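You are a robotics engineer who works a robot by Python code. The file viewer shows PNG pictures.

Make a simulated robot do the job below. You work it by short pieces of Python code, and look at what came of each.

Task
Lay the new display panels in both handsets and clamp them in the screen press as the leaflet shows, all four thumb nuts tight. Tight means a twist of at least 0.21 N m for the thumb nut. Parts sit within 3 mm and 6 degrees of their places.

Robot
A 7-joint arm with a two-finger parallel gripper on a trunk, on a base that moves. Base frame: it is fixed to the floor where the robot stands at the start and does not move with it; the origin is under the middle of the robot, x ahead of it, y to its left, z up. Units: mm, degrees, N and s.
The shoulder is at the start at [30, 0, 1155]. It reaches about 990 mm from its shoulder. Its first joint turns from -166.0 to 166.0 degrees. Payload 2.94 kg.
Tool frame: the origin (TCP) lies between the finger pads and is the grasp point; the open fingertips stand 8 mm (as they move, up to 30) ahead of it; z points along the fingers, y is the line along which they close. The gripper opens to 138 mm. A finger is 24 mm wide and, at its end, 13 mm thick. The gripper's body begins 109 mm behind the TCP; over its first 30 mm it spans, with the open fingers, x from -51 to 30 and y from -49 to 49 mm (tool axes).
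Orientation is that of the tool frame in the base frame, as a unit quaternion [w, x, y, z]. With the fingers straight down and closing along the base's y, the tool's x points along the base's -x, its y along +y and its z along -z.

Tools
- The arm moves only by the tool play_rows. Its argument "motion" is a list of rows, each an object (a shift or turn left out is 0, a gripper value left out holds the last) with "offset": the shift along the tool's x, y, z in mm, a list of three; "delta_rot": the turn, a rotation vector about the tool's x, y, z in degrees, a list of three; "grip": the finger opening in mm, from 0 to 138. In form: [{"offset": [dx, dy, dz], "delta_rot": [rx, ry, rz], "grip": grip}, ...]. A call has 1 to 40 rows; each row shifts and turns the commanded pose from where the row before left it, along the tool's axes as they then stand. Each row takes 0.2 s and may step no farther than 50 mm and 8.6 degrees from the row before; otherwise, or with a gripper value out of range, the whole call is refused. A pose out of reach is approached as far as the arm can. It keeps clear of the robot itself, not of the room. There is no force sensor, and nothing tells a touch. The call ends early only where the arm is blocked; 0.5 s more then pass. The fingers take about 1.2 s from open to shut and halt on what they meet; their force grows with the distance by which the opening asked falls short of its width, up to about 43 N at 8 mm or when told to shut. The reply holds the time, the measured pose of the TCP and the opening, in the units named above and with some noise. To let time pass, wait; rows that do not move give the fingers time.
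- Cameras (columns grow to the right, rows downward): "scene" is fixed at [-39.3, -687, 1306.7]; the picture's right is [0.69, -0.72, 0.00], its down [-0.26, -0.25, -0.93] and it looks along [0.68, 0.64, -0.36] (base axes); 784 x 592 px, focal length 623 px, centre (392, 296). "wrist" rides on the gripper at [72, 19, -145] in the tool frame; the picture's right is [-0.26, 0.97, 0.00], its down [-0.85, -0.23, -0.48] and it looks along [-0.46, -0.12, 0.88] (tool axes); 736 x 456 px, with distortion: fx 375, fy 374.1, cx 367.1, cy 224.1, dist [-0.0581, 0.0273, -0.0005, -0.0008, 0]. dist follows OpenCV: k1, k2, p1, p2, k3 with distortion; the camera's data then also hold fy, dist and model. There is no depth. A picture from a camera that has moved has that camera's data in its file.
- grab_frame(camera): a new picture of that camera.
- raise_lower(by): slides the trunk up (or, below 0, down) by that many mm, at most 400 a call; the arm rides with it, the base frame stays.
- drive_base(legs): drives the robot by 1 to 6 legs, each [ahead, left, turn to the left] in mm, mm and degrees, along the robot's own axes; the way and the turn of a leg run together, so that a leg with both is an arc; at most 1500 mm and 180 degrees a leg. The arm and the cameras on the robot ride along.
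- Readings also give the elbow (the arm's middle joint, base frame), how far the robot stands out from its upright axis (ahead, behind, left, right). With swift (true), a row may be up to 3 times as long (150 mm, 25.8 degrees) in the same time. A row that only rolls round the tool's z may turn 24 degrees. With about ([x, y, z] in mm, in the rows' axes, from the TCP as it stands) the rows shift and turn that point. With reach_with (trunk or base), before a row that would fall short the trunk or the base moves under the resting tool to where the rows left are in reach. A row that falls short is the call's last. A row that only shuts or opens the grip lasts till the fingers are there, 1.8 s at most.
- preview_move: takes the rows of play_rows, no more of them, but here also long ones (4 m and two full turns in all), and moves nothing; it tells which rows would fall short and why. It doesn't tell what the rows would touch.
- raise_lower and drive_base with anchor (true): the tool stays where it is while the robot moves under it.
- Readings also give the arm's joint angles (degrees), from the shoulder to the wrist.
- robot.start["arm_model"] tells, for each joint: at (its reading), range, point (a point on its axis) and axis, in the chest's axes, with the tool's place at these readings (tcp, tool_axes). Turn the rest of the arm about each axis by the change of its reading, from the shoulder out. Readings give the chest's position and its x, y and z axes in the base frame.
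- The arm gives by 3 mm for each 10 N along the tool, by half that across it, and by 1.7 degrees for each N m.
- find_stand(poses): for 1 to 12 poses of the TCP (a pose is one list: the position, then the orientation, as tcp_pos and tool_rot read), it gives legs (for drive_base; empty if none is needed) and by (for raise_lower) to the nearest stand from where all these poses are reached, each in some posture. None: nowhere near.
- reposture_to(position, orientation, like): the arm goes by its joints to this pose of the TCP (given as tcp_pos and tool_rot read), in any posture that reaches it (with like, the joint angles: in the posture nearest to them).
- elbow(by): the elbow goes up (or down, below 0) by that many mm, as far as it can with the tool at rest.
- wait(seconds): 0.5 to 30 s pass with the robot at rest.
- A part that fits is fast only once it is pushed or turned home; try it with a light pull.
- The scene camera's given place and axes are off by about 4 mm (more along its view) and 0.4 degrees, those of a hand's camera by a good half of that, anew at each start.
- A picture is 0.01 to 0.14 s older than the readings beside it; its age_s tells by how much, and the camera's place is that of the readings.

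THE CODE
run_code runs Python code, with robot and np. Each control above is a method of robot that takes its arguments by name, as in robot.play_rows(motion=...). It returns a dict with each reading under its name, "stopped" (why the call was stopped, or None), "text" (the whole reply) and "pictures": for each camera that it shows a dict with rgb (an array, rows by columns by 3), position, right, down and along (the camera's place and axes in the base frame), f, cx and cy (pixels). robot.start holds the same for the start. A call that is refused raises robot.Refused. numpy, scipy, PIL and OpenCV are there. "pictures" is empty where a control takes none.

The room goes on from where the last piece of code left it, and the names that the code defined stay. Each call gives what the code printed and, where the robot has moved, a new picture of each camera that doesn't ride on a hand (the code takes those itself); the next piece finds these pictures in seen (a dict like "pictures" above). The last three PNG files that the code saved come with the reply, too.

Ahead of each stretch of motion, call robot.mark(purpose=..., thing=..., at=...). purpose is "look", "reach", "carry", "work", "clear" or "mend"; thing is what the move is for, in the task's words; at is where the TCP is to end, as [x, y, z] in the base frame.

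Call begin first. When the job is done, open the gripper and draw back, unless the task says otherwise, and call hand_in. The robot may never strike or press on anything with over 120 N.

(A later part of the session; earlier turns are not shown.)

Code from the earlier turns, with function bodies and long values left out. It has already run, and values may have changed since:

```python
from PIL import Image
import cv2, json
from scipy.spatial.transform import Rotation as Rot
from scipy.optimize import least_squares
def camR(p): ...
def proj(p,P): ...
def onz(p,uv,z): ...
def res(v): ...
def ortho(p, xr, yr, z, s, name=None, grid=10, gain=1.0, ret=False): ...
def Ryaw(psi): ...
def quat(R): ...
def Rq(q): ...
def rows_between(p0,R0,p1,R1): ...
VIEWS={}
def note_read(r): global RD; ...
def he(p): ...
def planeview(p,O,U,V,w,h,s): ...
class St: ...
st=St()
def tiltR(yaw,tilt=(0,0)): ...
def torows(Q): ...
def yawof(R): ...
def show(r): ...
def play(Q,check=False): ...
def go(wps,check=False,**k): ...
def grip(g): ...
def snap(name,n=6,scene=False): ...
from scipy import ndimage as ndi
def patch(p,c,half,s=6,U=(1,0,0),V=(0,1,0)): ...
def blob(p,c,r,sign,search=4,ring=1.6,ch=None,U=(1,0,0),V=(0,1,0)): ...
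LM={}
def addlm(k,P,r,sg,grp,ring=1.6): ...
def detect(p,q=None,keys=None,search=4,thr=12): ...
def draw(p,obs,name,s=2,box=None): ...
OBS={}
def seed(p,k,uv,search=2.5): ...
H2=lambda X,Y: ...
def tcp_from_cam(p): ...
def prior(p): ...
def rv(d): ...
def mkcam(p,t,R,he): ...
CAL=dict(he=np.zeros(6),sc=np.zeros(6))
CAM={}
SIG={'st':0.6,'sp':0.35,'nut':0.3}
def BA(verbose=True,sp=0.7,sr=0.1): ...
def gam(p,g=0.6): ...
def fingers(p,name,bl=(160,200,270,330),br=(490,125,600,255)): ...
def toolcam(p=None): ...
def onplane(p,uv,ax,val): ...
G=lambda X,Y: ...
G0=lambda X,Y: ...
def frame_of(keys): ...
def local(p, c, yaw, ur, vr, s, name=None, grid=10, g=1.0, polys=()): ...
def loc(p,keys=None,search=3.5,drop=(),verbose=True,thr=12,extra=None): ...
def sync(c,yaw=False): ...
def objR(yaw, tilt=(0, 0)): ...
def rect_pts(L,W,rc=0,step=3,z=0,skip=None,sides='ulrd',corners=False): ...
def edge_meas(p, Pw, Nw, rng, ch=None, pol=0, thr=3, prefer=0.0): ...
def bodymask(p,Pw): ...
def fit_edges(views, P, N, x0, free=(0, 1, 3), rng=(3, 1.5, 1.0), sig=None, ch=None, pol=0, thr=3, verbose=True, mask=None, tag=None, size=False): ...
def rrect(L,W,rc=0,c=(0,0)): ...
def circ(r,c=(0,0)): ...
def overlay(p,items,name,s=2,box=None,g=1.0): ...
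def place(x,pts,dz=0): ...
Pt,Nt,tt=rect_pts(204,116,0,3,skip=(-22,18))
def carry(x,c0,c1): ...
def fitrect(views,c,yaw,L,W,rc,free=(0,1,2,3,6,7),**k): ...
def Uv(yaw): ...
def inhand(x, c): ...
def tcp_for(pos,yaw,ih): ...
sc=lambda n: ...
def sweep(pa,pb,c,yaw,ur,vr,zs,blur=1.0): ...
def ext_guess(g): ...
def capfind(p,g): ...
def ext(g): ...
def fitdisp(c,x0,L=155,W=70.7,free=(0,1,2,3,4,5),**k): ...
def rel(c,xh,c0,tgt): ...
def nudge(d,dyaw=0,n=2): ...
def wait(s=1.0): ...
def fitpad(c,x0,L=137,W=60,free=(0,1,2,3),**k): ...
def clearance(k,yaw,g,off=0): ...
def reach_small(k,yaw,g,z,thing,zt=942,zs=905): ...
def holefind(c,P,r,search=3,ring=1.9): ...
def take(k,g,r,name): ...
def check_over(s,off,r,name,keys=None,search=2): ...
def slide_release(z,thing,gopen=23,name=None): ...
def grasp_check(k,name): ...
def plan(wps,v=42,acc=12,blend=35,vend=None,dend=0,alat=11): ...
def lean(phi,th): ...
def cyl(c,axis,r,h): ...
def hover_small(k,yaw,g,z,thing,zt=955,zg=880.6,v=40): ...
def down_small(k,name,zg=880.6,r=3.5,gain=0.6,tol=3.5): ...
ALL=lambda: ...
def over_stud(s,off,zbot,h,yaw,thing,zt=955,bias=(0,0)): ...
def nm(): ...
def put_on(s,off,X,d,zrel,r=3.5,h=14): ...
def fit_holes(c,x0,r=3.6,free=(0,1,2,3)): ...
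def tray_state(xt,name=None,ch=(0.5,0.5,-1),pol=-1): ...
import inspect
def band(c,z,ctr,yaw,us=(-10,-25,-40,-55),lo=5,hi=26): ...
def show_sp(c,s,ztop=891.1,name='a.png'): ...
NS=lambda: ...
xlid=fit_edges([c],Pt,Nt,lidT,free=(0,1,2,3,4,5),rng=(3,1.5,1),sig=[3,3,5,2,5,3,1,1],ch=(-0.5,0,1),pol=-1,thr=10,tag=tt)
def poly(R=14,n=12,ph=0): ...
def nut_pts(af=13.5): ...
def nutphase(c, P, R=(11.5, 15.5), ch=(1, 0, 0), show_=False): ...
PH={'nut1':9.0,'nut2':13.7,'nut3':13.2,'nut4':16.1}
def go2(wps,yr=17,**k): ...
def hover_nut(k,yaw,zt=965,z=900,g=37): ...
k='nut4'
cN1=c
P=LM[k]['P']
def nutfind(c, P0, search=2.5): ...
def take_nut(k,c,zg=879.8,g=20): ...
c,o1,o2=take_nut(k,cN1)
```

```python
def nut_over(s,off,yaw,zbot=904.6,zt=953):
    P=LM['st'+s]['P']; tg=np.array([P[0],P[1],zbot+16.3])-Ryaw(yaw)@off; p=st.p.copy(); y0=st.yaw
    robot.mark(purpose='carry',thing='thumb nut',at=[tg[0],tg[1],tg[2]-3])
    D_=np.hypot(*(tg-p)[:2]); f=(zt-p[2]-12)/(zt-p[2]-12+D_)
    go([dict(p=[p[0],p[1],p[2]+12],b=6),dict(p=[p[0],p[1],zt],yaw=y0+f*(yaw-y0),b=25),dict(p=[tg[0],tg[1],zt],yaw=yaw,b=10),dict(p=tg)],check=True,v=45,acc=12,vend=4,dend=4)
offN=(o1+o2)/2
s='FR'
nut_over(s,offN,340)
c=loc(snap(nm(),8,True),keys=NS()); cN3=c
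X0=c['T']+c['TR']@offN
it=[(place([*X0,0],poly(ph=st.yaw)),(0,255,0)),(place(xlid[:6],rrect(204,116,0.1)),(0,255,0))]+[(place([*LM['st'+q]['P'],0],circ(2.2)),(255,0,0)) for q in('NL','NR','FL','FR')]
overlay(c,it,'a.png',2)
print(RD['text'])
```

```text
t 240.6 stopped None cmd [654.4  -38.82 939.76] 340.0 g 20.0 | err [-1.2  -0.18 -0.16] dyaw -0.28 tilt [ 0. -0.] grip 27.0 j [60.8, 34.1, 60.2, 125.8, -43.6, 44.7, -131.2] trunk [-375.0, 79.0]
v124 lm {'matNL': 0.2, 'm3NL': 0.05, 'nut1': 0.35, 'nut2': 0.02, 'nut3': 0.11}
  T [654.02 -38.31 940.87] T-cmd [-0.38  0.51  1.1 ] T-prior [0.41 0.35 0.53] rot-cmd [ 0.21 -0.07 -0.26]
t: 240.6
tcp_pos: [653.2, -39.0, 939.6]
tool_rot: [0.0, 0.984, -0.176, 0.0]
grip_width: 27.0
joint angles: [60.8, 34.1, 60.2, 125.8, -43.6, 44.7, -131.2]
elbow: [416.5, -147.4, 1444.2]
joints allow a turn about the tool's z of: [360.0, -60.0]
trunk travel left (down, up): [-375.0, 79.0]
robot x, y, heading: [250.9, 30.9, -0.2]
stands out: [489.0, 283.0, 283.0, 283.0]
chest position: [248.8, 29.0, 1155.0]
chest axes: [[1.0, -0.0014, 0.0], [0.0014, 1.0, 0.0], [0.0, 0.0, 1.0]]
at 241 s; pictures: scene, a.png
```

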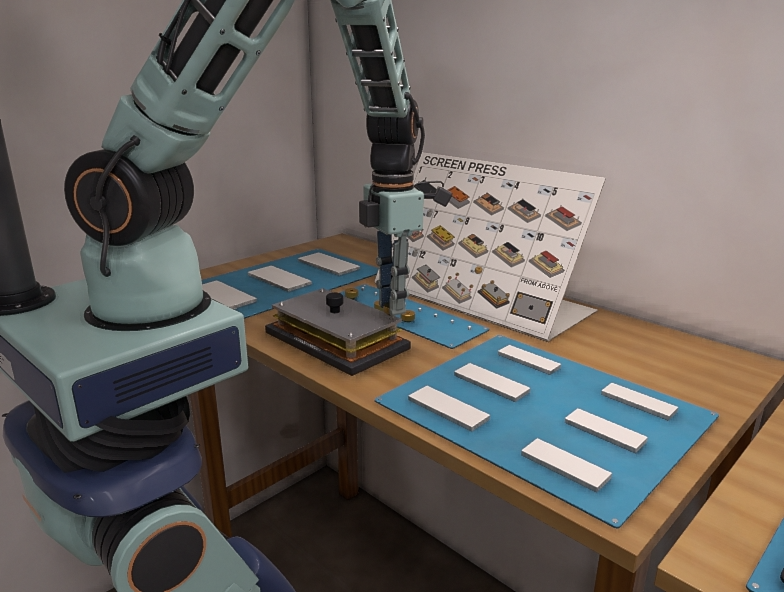

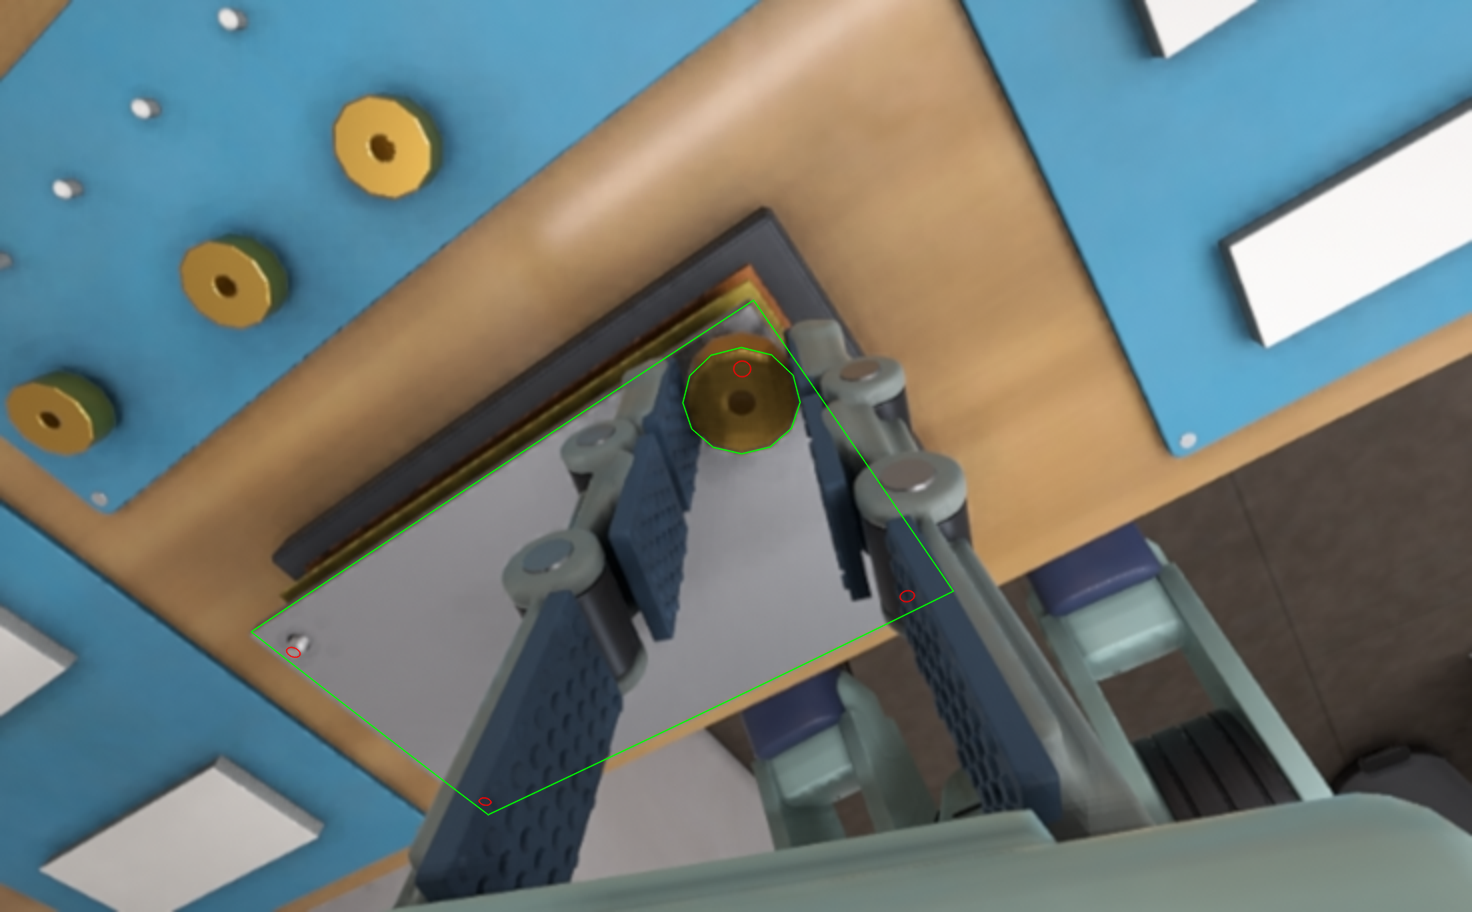

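```python
FM=np.zeros((456,736),np.uint8)
for pl in ([(295,178),(338,170),(354,215),(350,260),(342,325),(320,360),(298,425),(288,456),(186,456),(196,420),(238,305),(236,272),(266,215),(290,203)],
           [(386,152),(434,152),(466,182),(466,218),(497,232),(497,275),(605,415),(530,428),(442,328),(418,308),(396,210)]):
    cv2.fillPoly(FM,[np.array(pl,np.int32)],1)
cv2.circle(FM,(371,196),38,1,-1)
def freemask(c,Pw):
    uv=np.round(proj(c,Pw)).astype(int); ok=(uv[:,0]>2)&(uv[:,0]<733)&(uv[:,1]>2)&(uv[:,1]<453)
    cc=(Pw-c['position'])@camR(c).T; ok&=(cc[:,2]>20)&(np.hypot(cc[:,0],cc[:,1])<1.4*cc[:,2])
    u=np.clip(uv,0,[735,455]); return ok&(FM[u[:,1],u[:,0]]==0)&bodymask(c,Pw)
for i,yy_ in enumerate((148.3,108.4,68.4,28.5,-11.5,-51.5,-91.5,188.6)):
    obs_=[]
    for v in ('v88','v95','v102','v105','v86','v110','v117','v120','v121','v124'):
        P0=np.array([804.7+(yy_-68.4)*0.02,yy_,851.45]); 
        if not freemask(CAM[v],P0[None])[0]: continue
        bb=blob(CAM[v],P0,2.5,1,2.5,1.8,ch=(0.7,0.3,0))
        if bb and bb[1]>25: obs_.append(bb[2])
    obs_=np.array(obs_); m=np.median(obs_,0); print(i,len(obs_),m,np.median(np.abs(obs_-m),0))
    if len(obs_)>=3: LM['peg%d'%i]=dict(P=m,r=2.5,sg=1,ring=1.8,grp='mat')
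NUTON={}
def loc2(p,verbose=True):
    t0,R0=prior(p); t0=(2*t0+p['cp'])/3
    def cam(d): return mkcam(p,t0+d[:3],rv(d[3:])@R0,CAL['he'])
    R=objR(xlid[3],xlid[4:6]); Pw=Pt@R.T+xlid[:3]; Nw=Nt@R.T
    keep=np.ones(len(Pw),bool); d=np.zeros(6)
    for it,rg in enumerate((3,1.5,1)):
        c=cam(d); ks=[k for k in NS() if freemask(c,LM[k]['P'][None])[0]]
        ob=detect(p,c,ks,3.5 if it==0 else 1.5,12) if ks else {}
        X=np.array([LM[k]['P'] for k in ob]).reshape(-1,3); uv=np.array(list(ob.values())).reshape(-1,2)
        t,b,ok=edge_meas(c,Pw,Nw,rg,(0,0.2,0.8),-1,10); ok&=freemask(c,Pw)
        for q in NUTON:
            for z in (903,908,913): ok&=np.hypot(*(onz(c,proj(c,Pw),z)[:,:2]-LM['st'+q]['P'][:2]).T)>16.5
        Q=Pw+t[:,None]*Nw; ue=proj(c,Q); tv=proj(c,Q+np.cross(Nw,[0,0,1.]))-ue; tv/=np.linalg.norm(tv,axis=1)[:,None]; n=np.c_[-tv[:,1],tv[:,0]]
        def f(d):
            c=cam(d); return np.r_[((proj(c,X)-uv)/0.3).ravel() if len(X) else [],((proj(c,Pw)-ue)*n).sum(1)[ok]/0.8,d[:3]/0.8,d[3:]/0.1]
        d=least_squares(f,d,loss='cauchy',f_scale=1.5).x
    c=cam(d); CAM[p['name']]=c; r=((proj(c,Pw)-ue)*n).sum(1)
    if verbose:
        e=np.hypot(*(proj(c,X)-uv).T) if len(X) else []
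        print(p['name'],'lm',len(X),'med %.2f'%(np.median(e) if len(X) else 0),'edges',' '.join('%s:%d/%d(%.2f)'%(q,(np.abs(r[ok&(tt==q)])<0.7).sum(),(ok&(tt==q)).sum(),np.median(r[ok&(tt==q)])) for q in 'ulrd' if (ok&(tt==q)).any()),
          '| T',c['T'],'T-cmd',c['T']-p['cp'],'rot-cmd',np.degrees(Rot.from_matrix(c['TR']@p['cR'].T).as_rotvec()))
    return c
c=loc2(cN3 if 'cp' not in VIEWS['v124'] else VIEWS['v124']); cN3=c
X0=c['T']+c['TR']@offN; print(X0, LM['stFR']['P'][:2]-X0[:2], holefind(c,X0,3.0,2,1.8)-X0)
c_=loc2(VIEWS['v120'])
```

```text
0 2 [806.39 148.26 851.45] [0.02 0.06 0.  ]
1 4 [805.53 108.36 851.45] [0.07 0.01 0.  ]
2 8 [804.68  68.35 851.45] [0.04 0.06 0.  ]
3 6 [803.88  28.37 851.45] [0.01 0.02 0.  ]
4 8 [803.08 -11.58 851.45] [0.06 0.06 0.  ]
5 7 [802.33 -51.48 851.45] [0.04 0.1  0.  ]
6 6 [801.53 -91.44 851.45] [0.16 0.14 0.  ]
7 2 [807.38 188.7  851.45] [0.2  0.47 0.  ]
v124 lm 6 med 0.38 edges u:38/38(0.16) l:11/16(-0.52) r:29/31(-0.09) d:0/2(-0.76) | T [654.05 -37.8  940.67] T-cmd [-0.35  1.02  0.91] rot-cmd [-0.16 -0.19 -0.23]
[653.63 -37.65 921.8 ] [ 0.28 -0.96] [-0.28  0.1   0.  ]
v120 lm 11 med 0.07 edges l:28/28(-0.01) r:23/23(-0.06) d:33/33(-0.00) | T [610.14  52.55 935.55] T-cmd [0.65 0.4  0.24] rot-cmd [ 0.09 -0.05  0.01]
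at 241 s; pictures: none, as the robot has not moved
```

```python
ca=loc(VIEWS['v124'],keys=NS()); cb=loc2(VIEWS['v124'])
out=[]
for c in (ca,cb):
    X0=c['T']+c['TR']@offN
    it=[(place([*X0,0],poly(ph=st.yaw)),(0,255,0)),(place(xlid[:6],rrect(204,116,0.1)),(0,255,0))]+[(place([*LM['st'+q]['P'],0],circ(2.2)),(255,0,0)) for q in('NL','NR','FL','FR')]
    out.append(np.hstack([overlay(c,it,None,6,box=(310,130,430,235),g=0.7),overlay(c,it,None,6,box=(110,255,230,360),g=0.7)]))
Image.fromarray(np.vstack(out)).save('a.png')
```

```text
v124 lm {'matNL': 0.08, 'm3NL': 0.1, 'nut1': 0.45, 'nut2': 0.09, 'nut3': 0.06, 'peg1': 0.11, 'peg2': 0.14, 'peg3': 0.18}
  T [654.01 -38.4  940.88] T-cmd [-0.39  0.42  1.12] T-prior [0.4  0.26 0.54] rot-cmd [ 0.22 -0.08 -0.28]
v124 lm 6 med 0.38 edges u:38/38(0.16) l:11/16(-0.52) r:29/31(-0.09) d:0/2(-0.76) | T [654.05 -37.8  940.67] T-cmd [-0.35  1.02  0.91] rot-cmd [-0.16 -0.19 -0.23]
at 241 s; pictures: a.png
```

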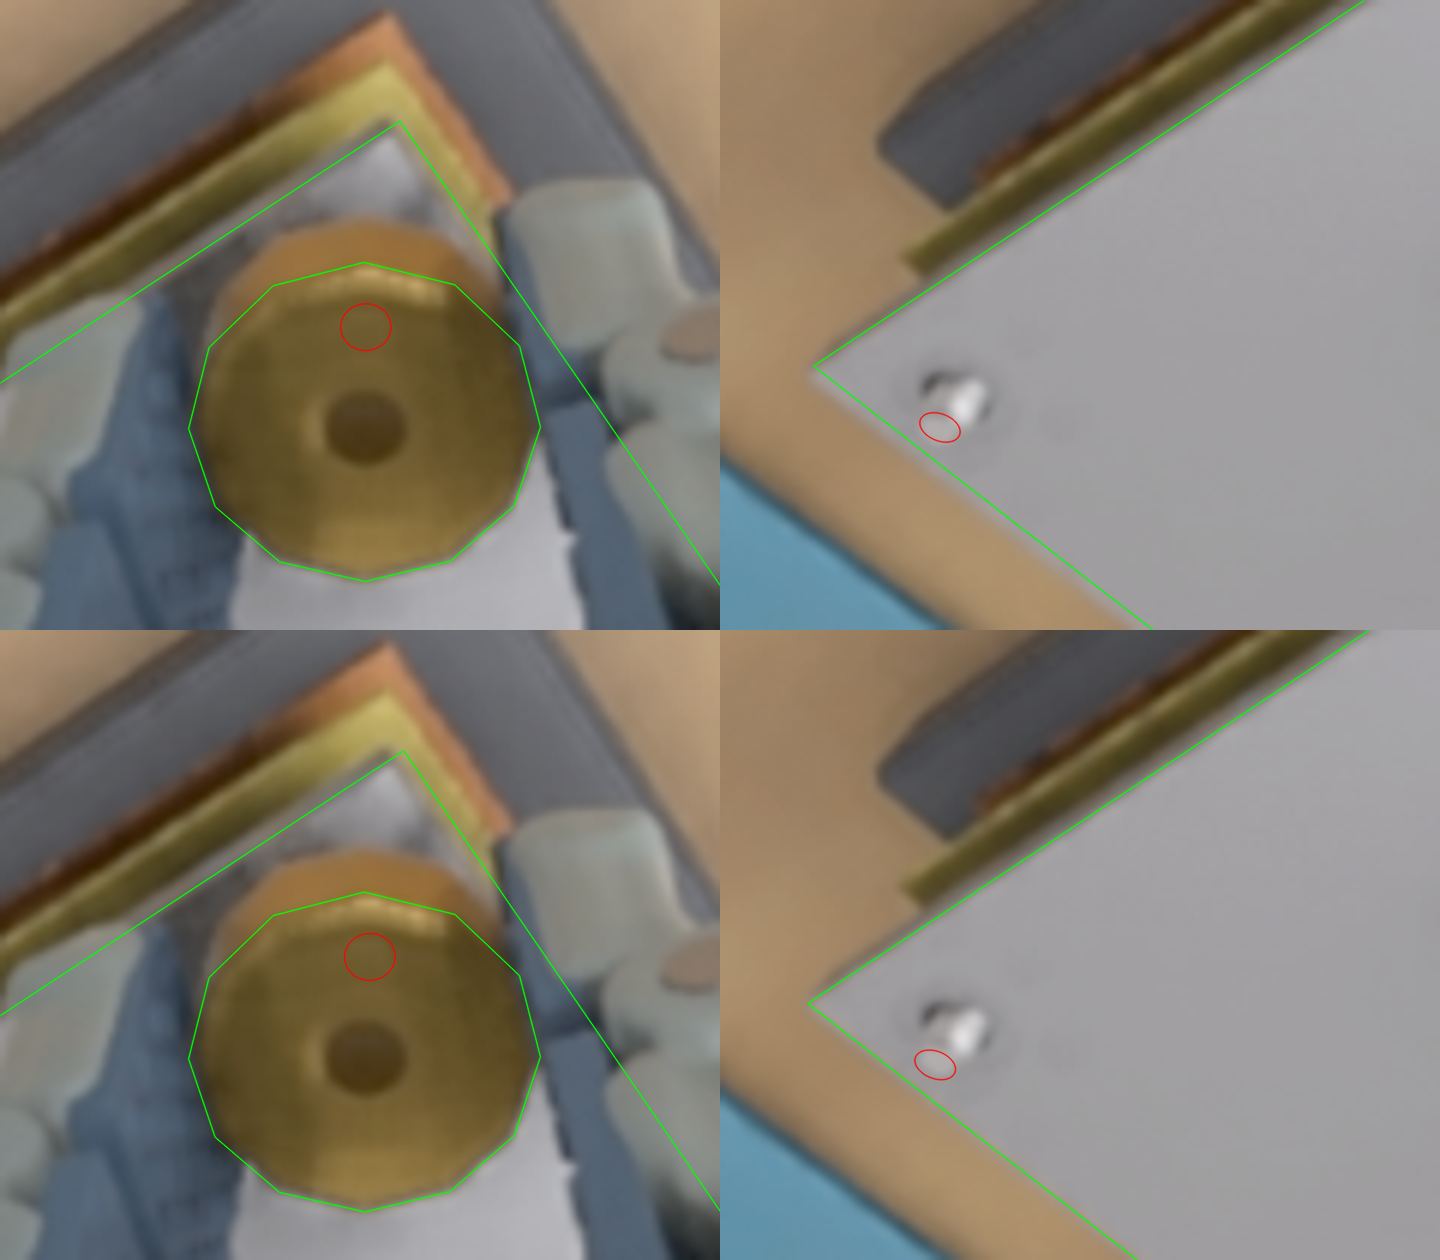

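```python
vs=[loc(VIEWS[v],keys=NS(),verbose=False) for v in ('v120','v121','v123','v124')]
xl_=fit_edges(vs,Pt,Nt,xlid[:6],free=(0,1,2,3,4,5,6,7),rng=(1.5,1),sig=[3,3,5,2,5,3,1,1],ch=(0,0.2,0.8),pol=-1,thr=10,tag=tt,mask=freemask)
xl_2=fit_edges(vs,Pt,Nt,xlid[:6],free=(0,1,2,3,4,5),rng=(1.5,1),sig=[3,3,5,2,5,3,1,1],ch=(0,0.2,0.8),pol=-1,thr=10,tag=tt,mask=freemask)
for c in vs: fit_edges([c],Pt,Nt,xl_2[:6],free=(0,1),rng=(1.5,1),sig=[3,3,5,2,5,3,1,1],ch=(0,0.2,0.8),pol=-1,thr=10,tag=tt,mask=freemask)
c=vs[1]; b=blob(c,LM['stFR']['P'],2.0,1,2,1.6); print(b[2]-LM['stFR']['P'])
c=vs[3]; X0=c['T']+c['TR']@offN; print(X0, LM['stFR']['P'][:2]-X0[:2], holefind(c,X0,3.0,2,1.8)-X0)
overlay(vs[1],[(place([*LM['stFR']['P'],0],circ(2.2)),(255,0,0)),(place(xl_2[:6],rrect(204,116,0.1)),(0,255,0))],'a.png',10,box=(510,0,630,80))
```

```text
fit [609.78  53.7  897.21  88.82  -0.17  -0.15  -0.08  -0.53] inl 227/234 med|r| 0.08 d:44/44 l:37/44 r:108/108 u:38/38
fit [609.57  53.57 896.89  88.84  -0.3   -0.71   0.     0.  ] inl 211/215 med|r| 0.14 d:42/43 l:41/44 r:108/108 u:20/20
fit [609.55  53.45 896.89  88.84  -0.3   -0.71   0.     0.  ] inl 85/85 med|r| 0.14 d:34/34 l:28/28 r:23/23
fit [609.57  53.55 896.89  88.84  -0.3   -0.71   0.     0.  ] inl 32/32 med|r| 0.04 d:4/4 r:28/28
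fit [609.55  53.58 896.89  88.84  -0.3   -0.71   0.     0.  ] inl 31/31 med|r| 0.04 d:4/4 r:27/27
fit [609.66  54.02 896.89  88.84  -0.3   -0.71   0.     0.  ] inl 78/83 med|r| 0.17 d:1/2 l:13/15 r:30/30 u:34/36
[-0.25  0.67  0.  ]
[653.55 -38.12 922.02] [ 0.36 -0.5 ] [-0.28  0.1   0.  ]
at 241 s; pictures: a.png
```

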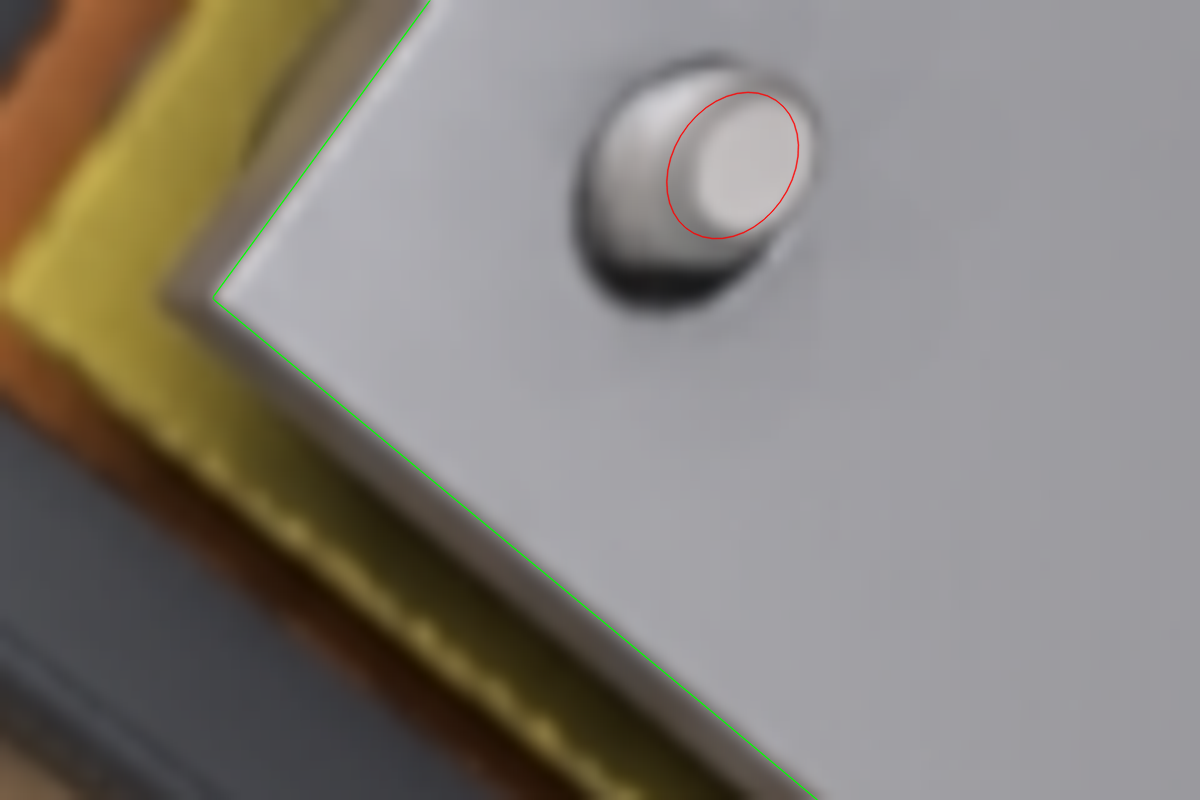

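```python
import copy,time
LM_old=copy.deepcopy(LM); CAL_old=copy.deepcopy(CAL); OBS_old=copy.deepcopy(OBS)
for k_ in LM:
    if k_.startswith('peg'): LM[k_]['grp']='peg'
SIG['peg']=0.25; SIG['nut']=0.6
stat=[k_ for k_ in LM if LM[k_]['grp'] in('mat','peg','st')]
newv=['v87','v88','v89','v91','v95','v96','v98','v102','v105','v108','v109','v111','v113','v114','v117','v120','v121','v123','v124']
for v in newv:
    c=CAM[v]; ob={}
    for k_ in stat+['nut1','nut2','nut3']:
        l=LM[k_]; n_=int(v[1:])
        if not freemask(c,l['P'][None])[0]: continue
        if l['grp']=='st' and n_>=114 and not (k_=='stFR' and n_ in(121,123)): continue
        if l['grp']=='peg' and n_<102 and k_ in('peg3','peg6'): continue
        b=blob(c,l['P'],l['r'],l['sg'],2.0,l['ring'],ch=(0.7,0.3,0) if l['grp'] in('mat','peg') else None)
        if b and b[1]>14 and np.hypot(*(b[0]-proj(c,l['P'])[0]))<2.5: ob[k_]=b[0]
    OBS[v]=ob
print({n:len(OBS[n]) for n in OBS})
t0=time.time(); BA(); print(time.time()-t0)
for k_ in stat+['nut1','nut2','nut3']: print(k_,LM[k_]['P'],LM[k_]['P']-LM_old[k_]['P'])
```

```text
{'w0': 34, 'w1': 30, 'w2': 11, 'scene': 36, 'w3': 5, 'w5': 9, 'w6': 11, 'w7': 8, 'w9': 3, 'w12': 13, 'w8': 6, 'w13': 11, 'w15': 2, 'w19': 14, 'w30': 14, 'w34': 9, 'w32': 7, 'w43': 5, 'w40': 5, 'w50': 13, 'v56': 12, 'v59': 7, 'v71': 12, 'v87': 11, 'v88': 5, 'v89': 5, 'v91': 7, 'v95': 8, 'v96': 7, 'v98': 2, 'v102': 10, 'v105': 14, 'v108': 7, 'v109': 7, 'v111': 12, 'v113': 4, 'v114': 3, 'v117': 11, 'v120': 11, 'v121': 8, 'v123': 8, 'v124': 8}
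he [ 1.3  -0.86  3.06  0.15 -0.05 -0.1 ] +- [0.23 0.23 0.66 0.03 0.03 0.04] sc [-0.33  0.96  3.36 -0.36  0.15 -0.51]
w0 n=34 rms 0.11 [] | T-cam [-1.16  0.64 -0.09] T-read [ 0.84  0.25 -0.18] T-cmd [ 0.44  0.25 -0.48] rot-cmd [-0.09 -0.1  -0.02]
w1 n=30 rms 0.08 [] | T-cam [ 0.23 -0.32 -0.42] T-read [0.38 0.49 0.89] T-cmd [ 0.08 -0.41  0.59] rot-cmd [-0.04 -0.02 -0.05]
w2 n=11 rms 0.11 [] | T-cam [-2.24 -0.53  0.39] T-read [-0.54  0.56  0.45] T-cmd [ 0.56 -1.94  0.85] rot-cmd [-0.21  0.06 -0.01]
scene n=36 rms 0.21 []
w3 n=5 rms 0.07 [] | T-cam [-0.2  -0.2  -0.51] T-read [0.05 0.11 0.31] T-cmd [-1.55  1.43 -0.79] rot-cmd [-0.04  0.08 -0.09]
w5 n=9 rms 0.09 [] | T-cam [-0.66  0.93 -0.23] T-read [ 0.57  0.81 -0.39] T-cmd [-1.22 -0.05  1.61] rot-cmd [-0.08 -0.   -0.04]
w6 n=11 rms 0.08 [] | T-cam [-1.17  0.78 -1.02] T-read [-0.07  0.02  0.57] T-cmd [-1.59 -0.59 -0.65] rot-cmd [-0.04 -0.   -0.07]
w7 n=8 rms 0.08 [] | T-cam [-1.61 -0.36  0.07] T-read [ 0.36 -0.49  0.09] T-cmd [-0.06  0.9   4.39] rot-cmd [-0.1   0.05 -0.02]
w9 n=3 rms 0.05 [] | T-cam [-0.4  -0.65  0.04] T-read [-0.02  0.05 -0.35] T-cmd [ 0.38  0.45 -0.45] rot-cmd [0.02 0.24 0.03]
w12 n=13 rms 0.10 [] | T-cam [-1.06 -0.67 -0.22] T-read [ 0.68 -0.59  0.63] T-cmd [ 0.87 -0.58  1.14] rot-cmd [ 0.15  0.19 -0.26]
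w8 n=6 rms 0.37 [('nut4', array([-0.2, -1.1]))] | T-cam [0.7  0.05 0.23] T-read [0.57 0.41 0.15] T-cmd [ 0.16  1.2  -0.85] rot-cmd [ 0.    0.15 -0.03]
w13 n=11 rms 0.07 [] | T-cam [-0.38 -0.8  -0.62] T-read [ 0.89  0.07 -1.07] T-cmd [-0.88  0.01  1.08] rot-cmd [-0.01  0.12  0.28]
w15 n=2 rms 0.01 [] | T-cam [-0.47  0.26 -0.51] T-read [0.12 0.52 0.78] T-cmd [ 1.72 -1.18  0.08] rot-cmd [-0.04 -0.08 -0.11]
w19 n=14 rms 0.11 [] | T-cam [-0.08  0.18 -0.01] T-read [0.94 1.64 0.45] T-cmd [ 1.33  0.69 -0.39] rot-cmd [ 0.13 -0.05 -0.28]
w30 n=14 rms 0.08 [] | T-cam [-0.79  0.28 -1.12] T-read [ 1.26 -0.19  1.44] T-cmd [-0.81  0.34  0.47] rot-cmd [-0.08  0.02 -0.03]
w34 n=9 rms 0.07 [] | T-cam [-1.29  0.27 -0.42] T-read [-0.01 -0.78  0.55] T-cmd [-0.34  2.25 -0.39] rot-cmd [0.01 0.34 0.01]
w32 n=7 rms 0.13 [] | T-cam [-1.27  0.05 -0.07] T-read [ 1.65  0.46 -0.02] T-cmd [ 0.55  0.75 -0.32] rot-cmd [-0.19  0.18  0.03]
w43 n=5 rms 0.07 [] | T-cam [-1.24  0.61  0.53] T-read [-0.45 -0.81  0.34] T-cmd [ 0.72  1.07 -0.48] rot-cmd [ 0.08 -0.04 -0.03]
w40 n=5 rms 0.11 [] | T-cam [-0.42  0.19 -0.48] T-read [0.57 0.21 0.88] T-cmd [ 0.84  2.41 -0.69] rot-cmd [-0.22 -0.23  0.03]
w50 n=13 rms 0.10 [] | T-cam [-0.   -1.11  0.12] T-read [ 0.22 -0.47 -0.67] T-cmd [ 0.26  0.51 -0.61] rot-cmd [0.01 0.16 0.25]
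v56 n=12 rms 0.13 [] | T-cam [-0.63  0.69 -0.34] T-read [1.3  0.27 0.78] T-cmd [ 0.54 -0.08 -0.22] rot-cmd [ 0.01  0.23 -0.2 ]
v59 n=7 rms 0.05 [] | T-cam [-0.3  -0.45 -0.97] T-read [-0.4   1.34 -0.16] T-cmd [0.37 1.24 0.34] rot-cmd [0.13 0.02 0.03]
v71 n=12 rms 0.06 [] | T-cam [-0.03  0.29 -0.35] T-read [ 0.04 -0.06  0.01] T-cmd [ 0.56 -0.06 -0.45] rot-cmd [ 0.16 -0.01 -0.04]
v87 n=11 rms 0.06 [] | T-cam [-0.81 -0.17 -1.19] T-read [ 1.04 -0.59  0.61] T-cmd [ 0.24 -0.25  0.22] rot-cmd [0.22 0.03 0.19]
v88 n=5 rms 0.04 [] | T-cam [ 0.09 -0.31 -0.51] T-read [1.46 0.57 0.06] T-cmd [ 0.6   0.63 -0.24] rot-cmd [0.15 0.33 0.15]
v89 n=5 rms 0.06 [] | T-cam [-0.25 -0.65 -0.17] T-read [ 0.22 -1.02  0.81] T-cmd [ 0.46 -0.56 -0.69] rot-cmd [0.14 0.3  0.14]
v91 n=7 rms 0.08 [] | T-cam [0.4  0.32 0.26] T-read [1.37 0.59 0.24] T-cmd [-0.89 -0.37 -0.51] rot-cmd [0.36 0.13 0.12]
v95 n=8 rms 0.14 [] | T-cam [ 0.13  0.37 -0.52] T-read [-0.57 -0.56  0.08] T-cmd [-0.91 -0.53 -0.02] rot-cmd [0.17 0.07 0.05]
v96 n=7 rms 0.13 [] | T-cam [-0.58  0.28 -0.77] T-read [-0.25  0.91  0.56] T-cmd [-0.84 -0.18 -0.04] rot-cmd [0.15 0.15 0.09]
v98 n=2 rms 0.08 [] | T-cam [-0.18 -0.74  0.15] T-read [ 1.2   0.85 -0.07] T-cmd [ 0.91 -0.02  0.76] rot-cmd [-0.14  0.28  0.06]
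v102 n=10 rms 0.09 [] | T-cam [-0.65 -0.14 -0.46] T-read [ 1.25 -0.09 -0.7 ] T-cmd [-0.98  0.13 -1.  ] rot-cmd [ 0.06  0.2  -0.2 ]
v105 n=14 rms 0.09 [] | T-cam [-1.31  0.68 -0.19] T-read [ 0.82 -0.94  0.98] T-cmd [ 0.16 -0.56  1.36] rot-cmd [ 0.02  0.24 -0.01]
v108 n=7 rms 0.06 [] | T-cam [-1.19 -0.34 -0.09] T-read [-0.7  -1.17  1.22] T-cmd [0.19 0.37 0.12] rot-cmd [ 0.03  0.44 -0.03]
v109 n=7 rms 0.04 [] | T-cam [-0.71 -0.68  0.05] T-read [ 1.66 -0.19  0.35] T-cmd [0.26 0.2  0.15] rot-cmd [ 0.09  0.33 -0.02]
v111 n=12 rms 0.09 [] | T-cam [ 0.44  0.63 -0.48] T-read [ 0.88 -0.28  1.  ] T-cmd [-0.35  0.19  0.03] rot-cmd [ 0.07 -0.12 -0.19]
v113 n=4 rms 0.09 [] | T-cam [ 0.4  0.  -0.4] T-read [-0.15 -0.36  0.12] T-cmd [-0.58 -0.39  0.52] rot-cmd [ 0.04 -0.01 -0.19]
v114 n=3 rms 0.06 [] | T-cam [-0.89 -0.67 -1.14] T-read [0.31 0.06 0.66] T-cmd [0.53 0.13 0.86] rot-cmd [-0.16 -0.01 -0.06]
v117 n=11 rms 0.08 [] | T-cam [-0.8   0.05 -1.5 ] T-read [ 0.73 -0.03  0.77] T-cmd [ 0.3  -0.47 -0.12] rot-cmd [0.06 0.31 0.  ]
v120 n=11 rms 0.06 [] | T-cam [ 0.46  0.81 -0.19] T-read [ 0.79 -0.27  0.54] T-cmd [0.39 0.48 0.23] rot-cmd [ 0.07 -0.06  0.01]
v121 n=8 rms 0.13 [] | T-cam [ 0.3  -1.13 -0.27] T-read [-0.17 -0.67  0.11] T-cmd [-0.13  1.46  0.71] rot-cmd [ 0.    0.03 -0.09]
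v123 n=8 rms 0.11 [] | T-cam [-0.78  0.07 -0.39] T-read [ 0.35 -0.3   0.06] T-cmd [-0.04  0.63  0.76] rot-cmd [-0.01  0.06 -0.11]
v124 n=8 rms 0.10 [] | T-cam [ 0.23 -0.04 -0.83] T-read [0.25 0.81 1.21] T-cmd [-0.95  0.63  1.05] rot-cmd [ 0.17 -0.04 -0.29]
38.555588245391846
matNL [734.28 208.33 844.46] [-0.46  0.31 -1.93]
matNR [ 728.18 -107.61  844.45] [-0.22  0.35 -1.96]
matFR [ 824.22 -109.5   844.45] [-0.18  0.48 -1.96]
m2NR [520.05 256.34 844.48] [-0.45  0.25 -1.97]
m2NL [524.52 482.32 844.46] [-0.55  0.44 -1.94]
m3NL [ 517.44 -142.69  844.47] [-0.38  0.01 -1.93]
m3NR [ 510.74 -498.41  844.5 ] [-0.1  -0.09 -1.93]
matFL [830.23 206.53 844.49] [-0.39  0.5  -1.93]
m2FR [926.09 248.76 844.47] [-0.39  0.48 -1.94]
m3FL [ 813.41 -148.29  844.51] [-0.28  0.6  -1.91]
m3FR [ 806.27 -503.82  844.47] [ 0.    0.07 -1.95]
stNL [564.98 143.53 900.86] [-0.51  0.37 -1.69]
stNR [561.58 -36.46 900.82] [-0.35  0.27 -1.71]
stFL [656.98 141.82 900.84] [-0.38  0.4  -1.67]
stFR [653.63 -38.2  900.82] [-0.28  0.42 -1.73]
peg1 [805.37 108.76 849.23] [-0.15  0.4  -2.22]
peg2 [804.59  68.83 849.26] [-0.09  0.48 -2.19]
peg3 [803.77  28.8  849.23] [-0.12  0.43 -2.22]
peg4 [803.05 -11.2  849.24] [-0.04  0.38 -2.21]
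peg5 [802.27 -51.12 849.27] [-0.06  0.36 -2.18]
peg6 [801.48 -91.22 849.27] [-0.04  0.23 -2.18]
nut1 [761.35 174.11 860.  ] [ 0.02  0.43 -2.33]
nut2 [754.85  84.86 860.01] [-0.07  0.46 -2.32]
nut3 [753.52  14.93 860.01] [-0.03  0.22 -2.31]
at 241 s; pictures: none, as the robot has not moved
```

```python
dz=CAL['he'][2]-CAL_old['he'][2]
CAL['he']=CAL['he'].copy(); CAL['he'][2]-=dz
for k_ in LM:
    if any(k_ in OBS[n] for n in OBS): LM[k_]['P']=LM[k_]['P']+[0,0,dz]
CAM['scene']=dict(CAM['scene'],position=CAM['scene']['position']+[0,0,dz])
for k_ in LM:
    if LM[k_]['grp']=='peg': LM[k_]['grp']='mat'
vs=[loc(VIEWS[v],keys=NS()) for v in ('v120','v121','v123','v124')]
xl_=fit_edges(vs,Pt,Nt,[609.4,53.7,897.1,88.85,0,0],free=(0,1,2,3,6,7),rng=(1.5,1),sig=[3,3,5,2,5,3,1,1],ch=(0,0.2,0.8),pol=-1,thr=10,tag=tt,mask=freemask)
print(frame_of(['stNL','stNR','stFL','stFR']))
c=vs[2]; P=LM['nut4']['P'].copy(); P[2]=LM['nut3']['P'][2]; X,X2,ph,a,r=nutfind(c,P); o1=c['TR'].T@(X-c['T']); o2=c['TR'].T@(X2-c['T']); print(o1,o2,r)
c=vs[3]; offN=(o1+o2)/2; X0=c['T']+c['TR']@offN; print(X0, LM['stFR']['P'][:2]-X0[:2], holefind(c,X0,3.0,2,1.8)-X0)
c=vs[1]; b=blob(c,LM['stFR']['P'],2.0,1,2,1.6); print(b[2]-LM['stFR']['P'])
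```

```text
v120 lm {'matNR': 0.11, 'matFR': 0.15, 'm3NL': 0.01, 'm3FL': 0.13, 'nut2': 0.04, 'nut3': 0.01, 'peg2': 0.05, 'peg3': 0.07, 'peg4': 0.03, 'peg5': 0.01, 'peg6': 0.06}
  T [609.91  52.64 935.53] T-cmd [0.41 0.48 0.23] T-prior [0.56 0.34 0.19] rot-cmd [ 0.07 -0.06  0.01]
v121 lm {'matNL': 0.21, 'matNR': 0.16, 'matFR': 0.06, 'matFL': 0.15, 'm3FL': 0.11, 'nut1': 0.13, 'nut2': 0.12, 'peg3': 0.27, 'peg4': 0.1, 'peg5': 0.11, 'peg6': 0.32}
  T [757.99 -59.6  900.83] T-cmd [-0.08  1.52  0.83] T-prior [ 0.06 -0.05  0.3 ] rot-cmd [-0.01  0.08 -0.1 ]
v123 lm {'matNL': 0.12, 'matNR': 0.19, 'matFR': 0.23, 'm3FL': 0.1, 'nut1': 0.16, 'nut2': 0.12, 'nut3': 0.14, 'peg1': 0.66, 'peg4': 0.13, 'peg5': 1.01, 'peg6': 0.57}
  T [758.17 -60.99 880.58] T-cmd [-0.02  0.65  0.78] T-prior [-0.14  0.15  0.16] rot-cmd [-0.01  0.07 -0.12]
v124 lm {'matNL': 0.19, 'm3NL': 0.14, 'nut1': 0.09, 'nut2': 0.07, 'nut3': 0.2, 'peg1': 0.06, 'peg2': 0.03, 'peg3': 0.06}
  T [653.54 -38.19 940.82] T-cmd [-0.85  0.63  1.06] T-prior [-0.06  0.46  0.49] rot-cmd [ 0.18 -0.02 -0.28]
fit [609.55  53.68 897.13  88.89   0.     0.    -0.36  -0.48] inl 229/233 med|r| 0.11 d:43/43 l:41/44 r:107/107 u:38/39
(array([609.29,  52.68, 902.58]), np.float64(88.92658286532048))
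[ 0.01 -0.19 18.82] [-0.25  0.02 18.82] 13.575025373998258
[653.46 -38.01 922.  ] [ 0.17 -0.19] [-0.28  0.1   0.  ]
[0.06 0.25 0.  ]
at 241 s; pictures: none, as the robot has not moved
```

```python
xlid=xl_.copy()
exec(inspect.getsource(loc2).replace('Pw=Pt@R.T+xlid[:3]','Pw=(Pt+Nt*np.array([xlid[6]/2,xlid[7]/2,0]))@R.T+xlid[:3]'))
offN=np.array([-0.25,0.0,18.82])
def nut_state(s,name=None,off=None,mode=None,pic=None):
    p=snap(name or nm(),6); c=loc2(p); off=offN if off is None else off
    X0=c['T']+c['TR']@off; X=holefind(c,X0,3.0,2.5,1.8)
    o_=c['TR'].T@(X-X0) if X is not None else None
    ph,a,x=nutphase(c,X0 if X is None else X)
    print('   nut top',X0,'need',LM['st'+s]['P'][:2]-X0[:2],'bore shift in tool',o_,'flats vs hand %.1f (a %.2f, r %.2f)'%((ph-yawof(c['TR'])+15)%30-15,a,x[0]))
    if pic: overlay(c,[(place([*X0,0],poly(ph=st.yaw)),(0,255,0)),(place(xlid[:6],rrect(203.6,115.5,0.1)),(0,255,0))],pic,5,box=(270,110,470,280),g=0.8)
    return c,X0
p=st.p.copy()
play([[p[0]+0.15,p[1]-0.15,p[2]-h_,st.yaw,st.g,0,0] for h_ in (1.2,2.8,4.2,5.4)])
c,X0=nut_state('FR',pic='a.png')
```

```text
t 241.6 stopped None cmd [654.55 -38.97 934.36] 340.0 g 20.0 | err [0.55 0.07 1.64] dyaw -0.28 tilt [ 0. -0.] grip 27.0 j [60.1, 34.5, 59.3, 125.9, -44.4, 44.1, -130.6] trunk [-375.0, 79.0]
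v125 lm 8 med 0.11 edges u:37/38(0.00) l:13/18(-0.16) r:29/29(0.06) d:1/1(0.11) | T [653.82 -38.43 936.14] T-cmd [-0.72  0.54  1.78] rot-cmd [ 0.13 -0.05 -0.28]
   nut top [653.6  -38.3  917.32] need [0.03 0.1 ] bore shift in tool [-0.31 -0.07  0.  ] flats vs hand 1.3 (a 0.17, r 13.02)
at 242 s; pictures: scene, a.png
```

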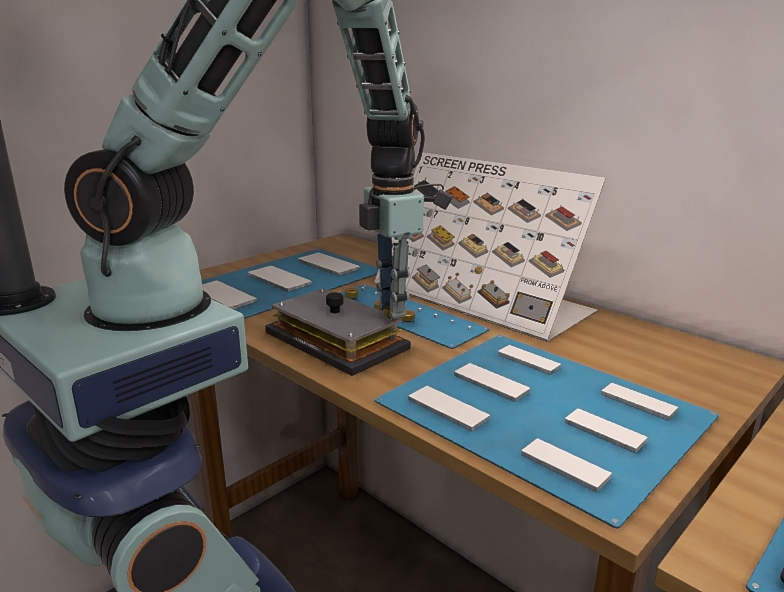

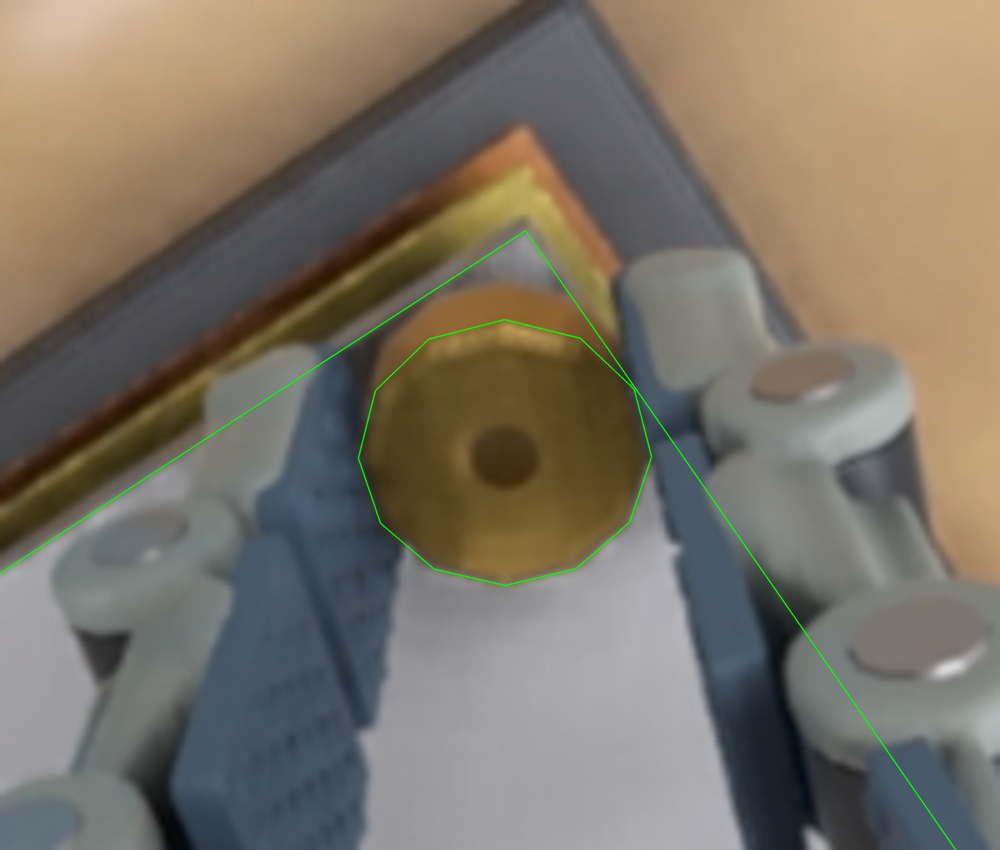

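```python
ZROLL=[True]
def roll_rows(deg,dz=0,rate=23.9,d=(0,0),g=None):
    # deg>0: clockwise from above. The shift goes into the slow first and last rows unless rolling rows take it.
    a=abs(deg); sg=np.sign(deg)
    if a<=16.4: steps=[a/2,a/2]
    else:
        n=int(np.ceil((a-16.4)/rate)); steps=[8.2]+[(a-16.4)/n]*n+[8.2]
    cum=np.cumsum(steps); p=st.p.copy(); Q=[]
    for i,cu in enumerate(cum):
        f=cu/a if ZROLL[0] else (0.6 if i<len(cum)-1 else 1)
        fd=0 if i<len(cum)-1 else 1
        Q.append([p[0]+fd*d[0],p[1]+fd*d[1],p[2]-dz*f,st.yaw-sg*cu,st.g if g is None else g,0,0])
    return Q
def roll(deg,dz=0,**k):
    try: return play(roll_rows(deg,dz,**k),True)
    except robot.Refused as e:
        print('refused:',e); assert ZROLL[0]; ZROLL[0]=False
        return play(roll_rows(deg,dz,**k),True)
robot.mark(purpose='work',thing='thumb nut',at=list(st.p-[0,0,1.3]))
roll(330,1.3)
c,X0=nut_state('FR',pic='a.png'); print(RD['text'])
```

```text
t 245.2 stopped None cmd [654.55 -38.97 933.06] 10.0 g 20.0 | err [-1.95  0.37  1.94] dyaw -0.36 tilt [-0.14  0.33] grip 27.0 j [-6.3, 21.8, -18.8, 125.7, 12.6, 34.5, 148.5] trunk [-375.0, 79.0]
v126 lm 2 med 0.80 edges u:57/57(-0.01) l:17/20(0.43) r:43/45(-0.01) d:39/39(0.02) | T [653.76 -38.31 934.25] T-cmd [-0.78  0.66  1.19] rot-cmd [ 0.58  0.04 -0.12]
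   nut top [653.51 -38.17 915.43] need [ 0.13 -0.03] bore shift in tool [-0.29 -0.08  0.  ] flats vs hand -0.6 (a 0.17, r 13.14)
t: 245.2
tcp_pos: [652.6, -38.6, 935.0]
tool_rot: [-0.003, 0.996, 0.084, -0.001]
grip_width: 27.0
joint angles: [-6.3, 21.8, -18.8, 125.7, 12.6, 34.5, 148.5]
elbow: [443.9, 34.4, 1476.4]
joints allow a turn about the tool's z of: [70.0, -360.0]
trunk travel left (down, up): [-375.0, 79.0]
robot x, y, heading: [250.8, 30.8, -0.2]
stands out: [503.0, 283.0, 283.0, 283.0]
chest position: [249.5, 30.2, 1155.6]
chest axes: [[1.0, -0.0015, 0.0007], [0.0015, 1.0, -0.0001], [-0.0007, 0.0001, 1.0]]
at 245 s; pictures: scene, a.png
```

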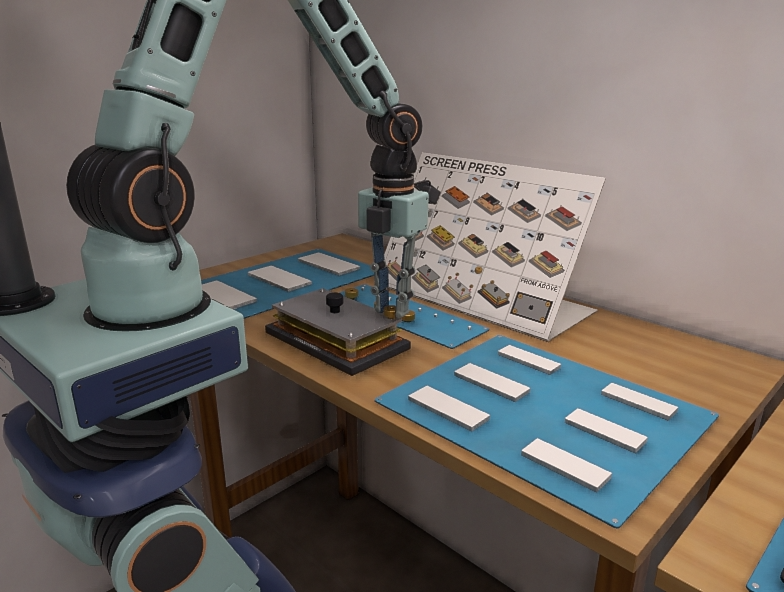

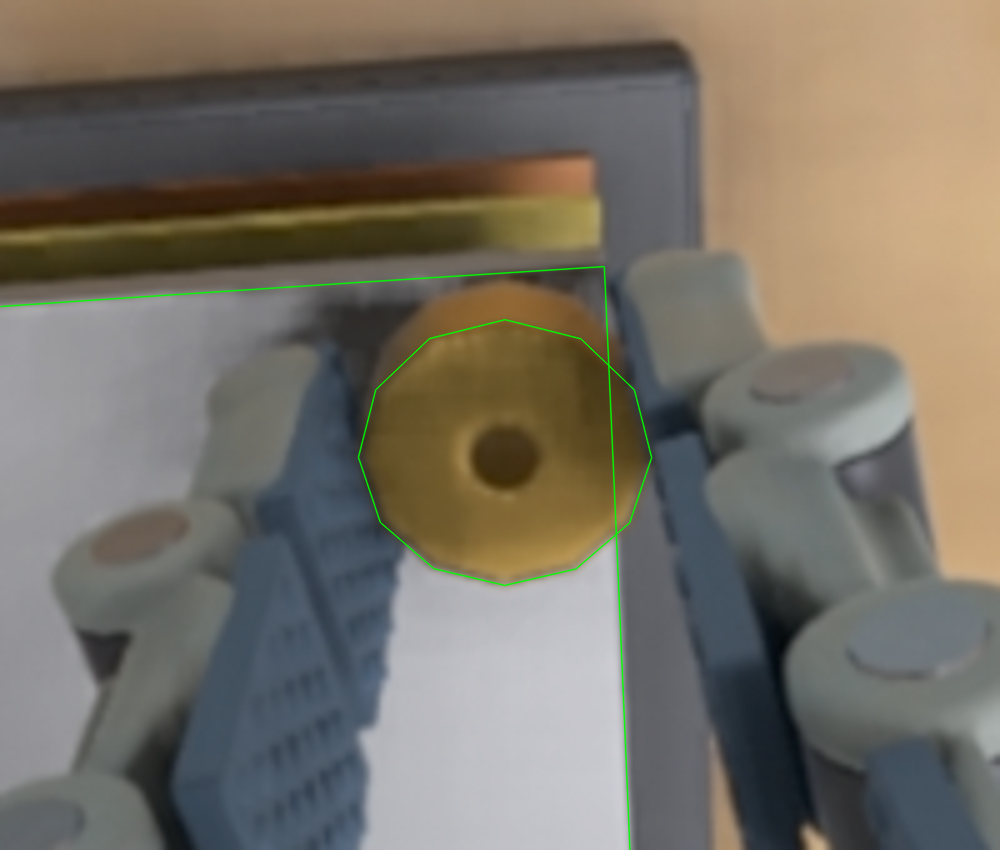

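```python
def rewind(deg,g=37,d=(0,0),dz=0):
    Q=[[*st.p,st.yaw,g,0,0]]+roll_rows(-deg,dz,g=g,d=d)
    Q=np.array(Q); rows=torows(Q); rows[0]={'grip':float(g)}
    r=note_read(robot.play_rows(motion=rows)); l=Q[-1]; st.p=l[:3].copy(); st.yaw=l[3]; st.g=l[4]; st.R=tiltR(l[3],l[5:7]); show(r)
    if r['stopped']: print(r['text']); raise RuntimeError('stopped')
def nut_free(s,z0,pic=None):
    p=snap(nm(),6); c=loc2(p); S=LM['st'+s]['P']
    X=holefind(c,[S[0],S[1],z0],3.0,3,1.8); u=proj(c,X)[0]
    z=least_squares(lambda z:proj(c,np.array([S[0],S[1],z[0]]))[0]-u,[z0]); zz=z.x[0]
    ph,a,x=nutphase(c,X)
    o_=c['TR'].T@(np.array([S[0],S[1],zz])-c['T'])
    print('   nut top z %.2f (res %s) r %.2f | in tool'%(zz,z.fun,x[0]),o_,'flats %.1f vs hand %.1f (a %.2f)'%(ph,(ph-yawof(c['TR'])+15)%30-15,a))
    if pic: overlay(c,[(place([S[0],S[1],zz,0],poly(ph=ph)),(0,255,0)),(place(xlid[:6],rrect(203.6,115.5,0.1)),(0,255,0))],pic,5,box=(270,110,470,280),g=0.8)
    return c,zz,ph,o_
rewind(330)
c,zz,ph,o_=nut_free('FR',915.5,'a.png')
S_=sc(snap(nm(),8,True)['name']); P=LM['stFR']['P']
overlay(S_,[],'b.png',20,box=(372,295,412,335),g=0.7)
```

```text
t 249.3 stopped None cmd [654.55 -38.97 933.06] 340.0 g 37.0 | err [0.15 0.17 0.14] dyaw -0.15 tilt [0.02 0.11] grip 37.4 j [60.1, 35.1, 59.4, 125.8, -45.0, 44.3, -130.3] trunk [-375.0, 79.0]
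v127 lm 8 med 0.11 edges u:39/39(0.02) l:18/22(-0.28) r:28/28(0.06) | T [654.97 -38.75 934.  ] T-cmd [0.43 0.22 0.94] rot-cmd [ 0.09 -0.05 -0.13]
   nut top z 917.02 (res [-0.48  0.01]) r 13.27 | in tool [-1.45 -0.02 16.98] flats 9.8 vs hand -0.0 (a 0.18)
at 249 s; pictures: scene, a.png, b.png
```

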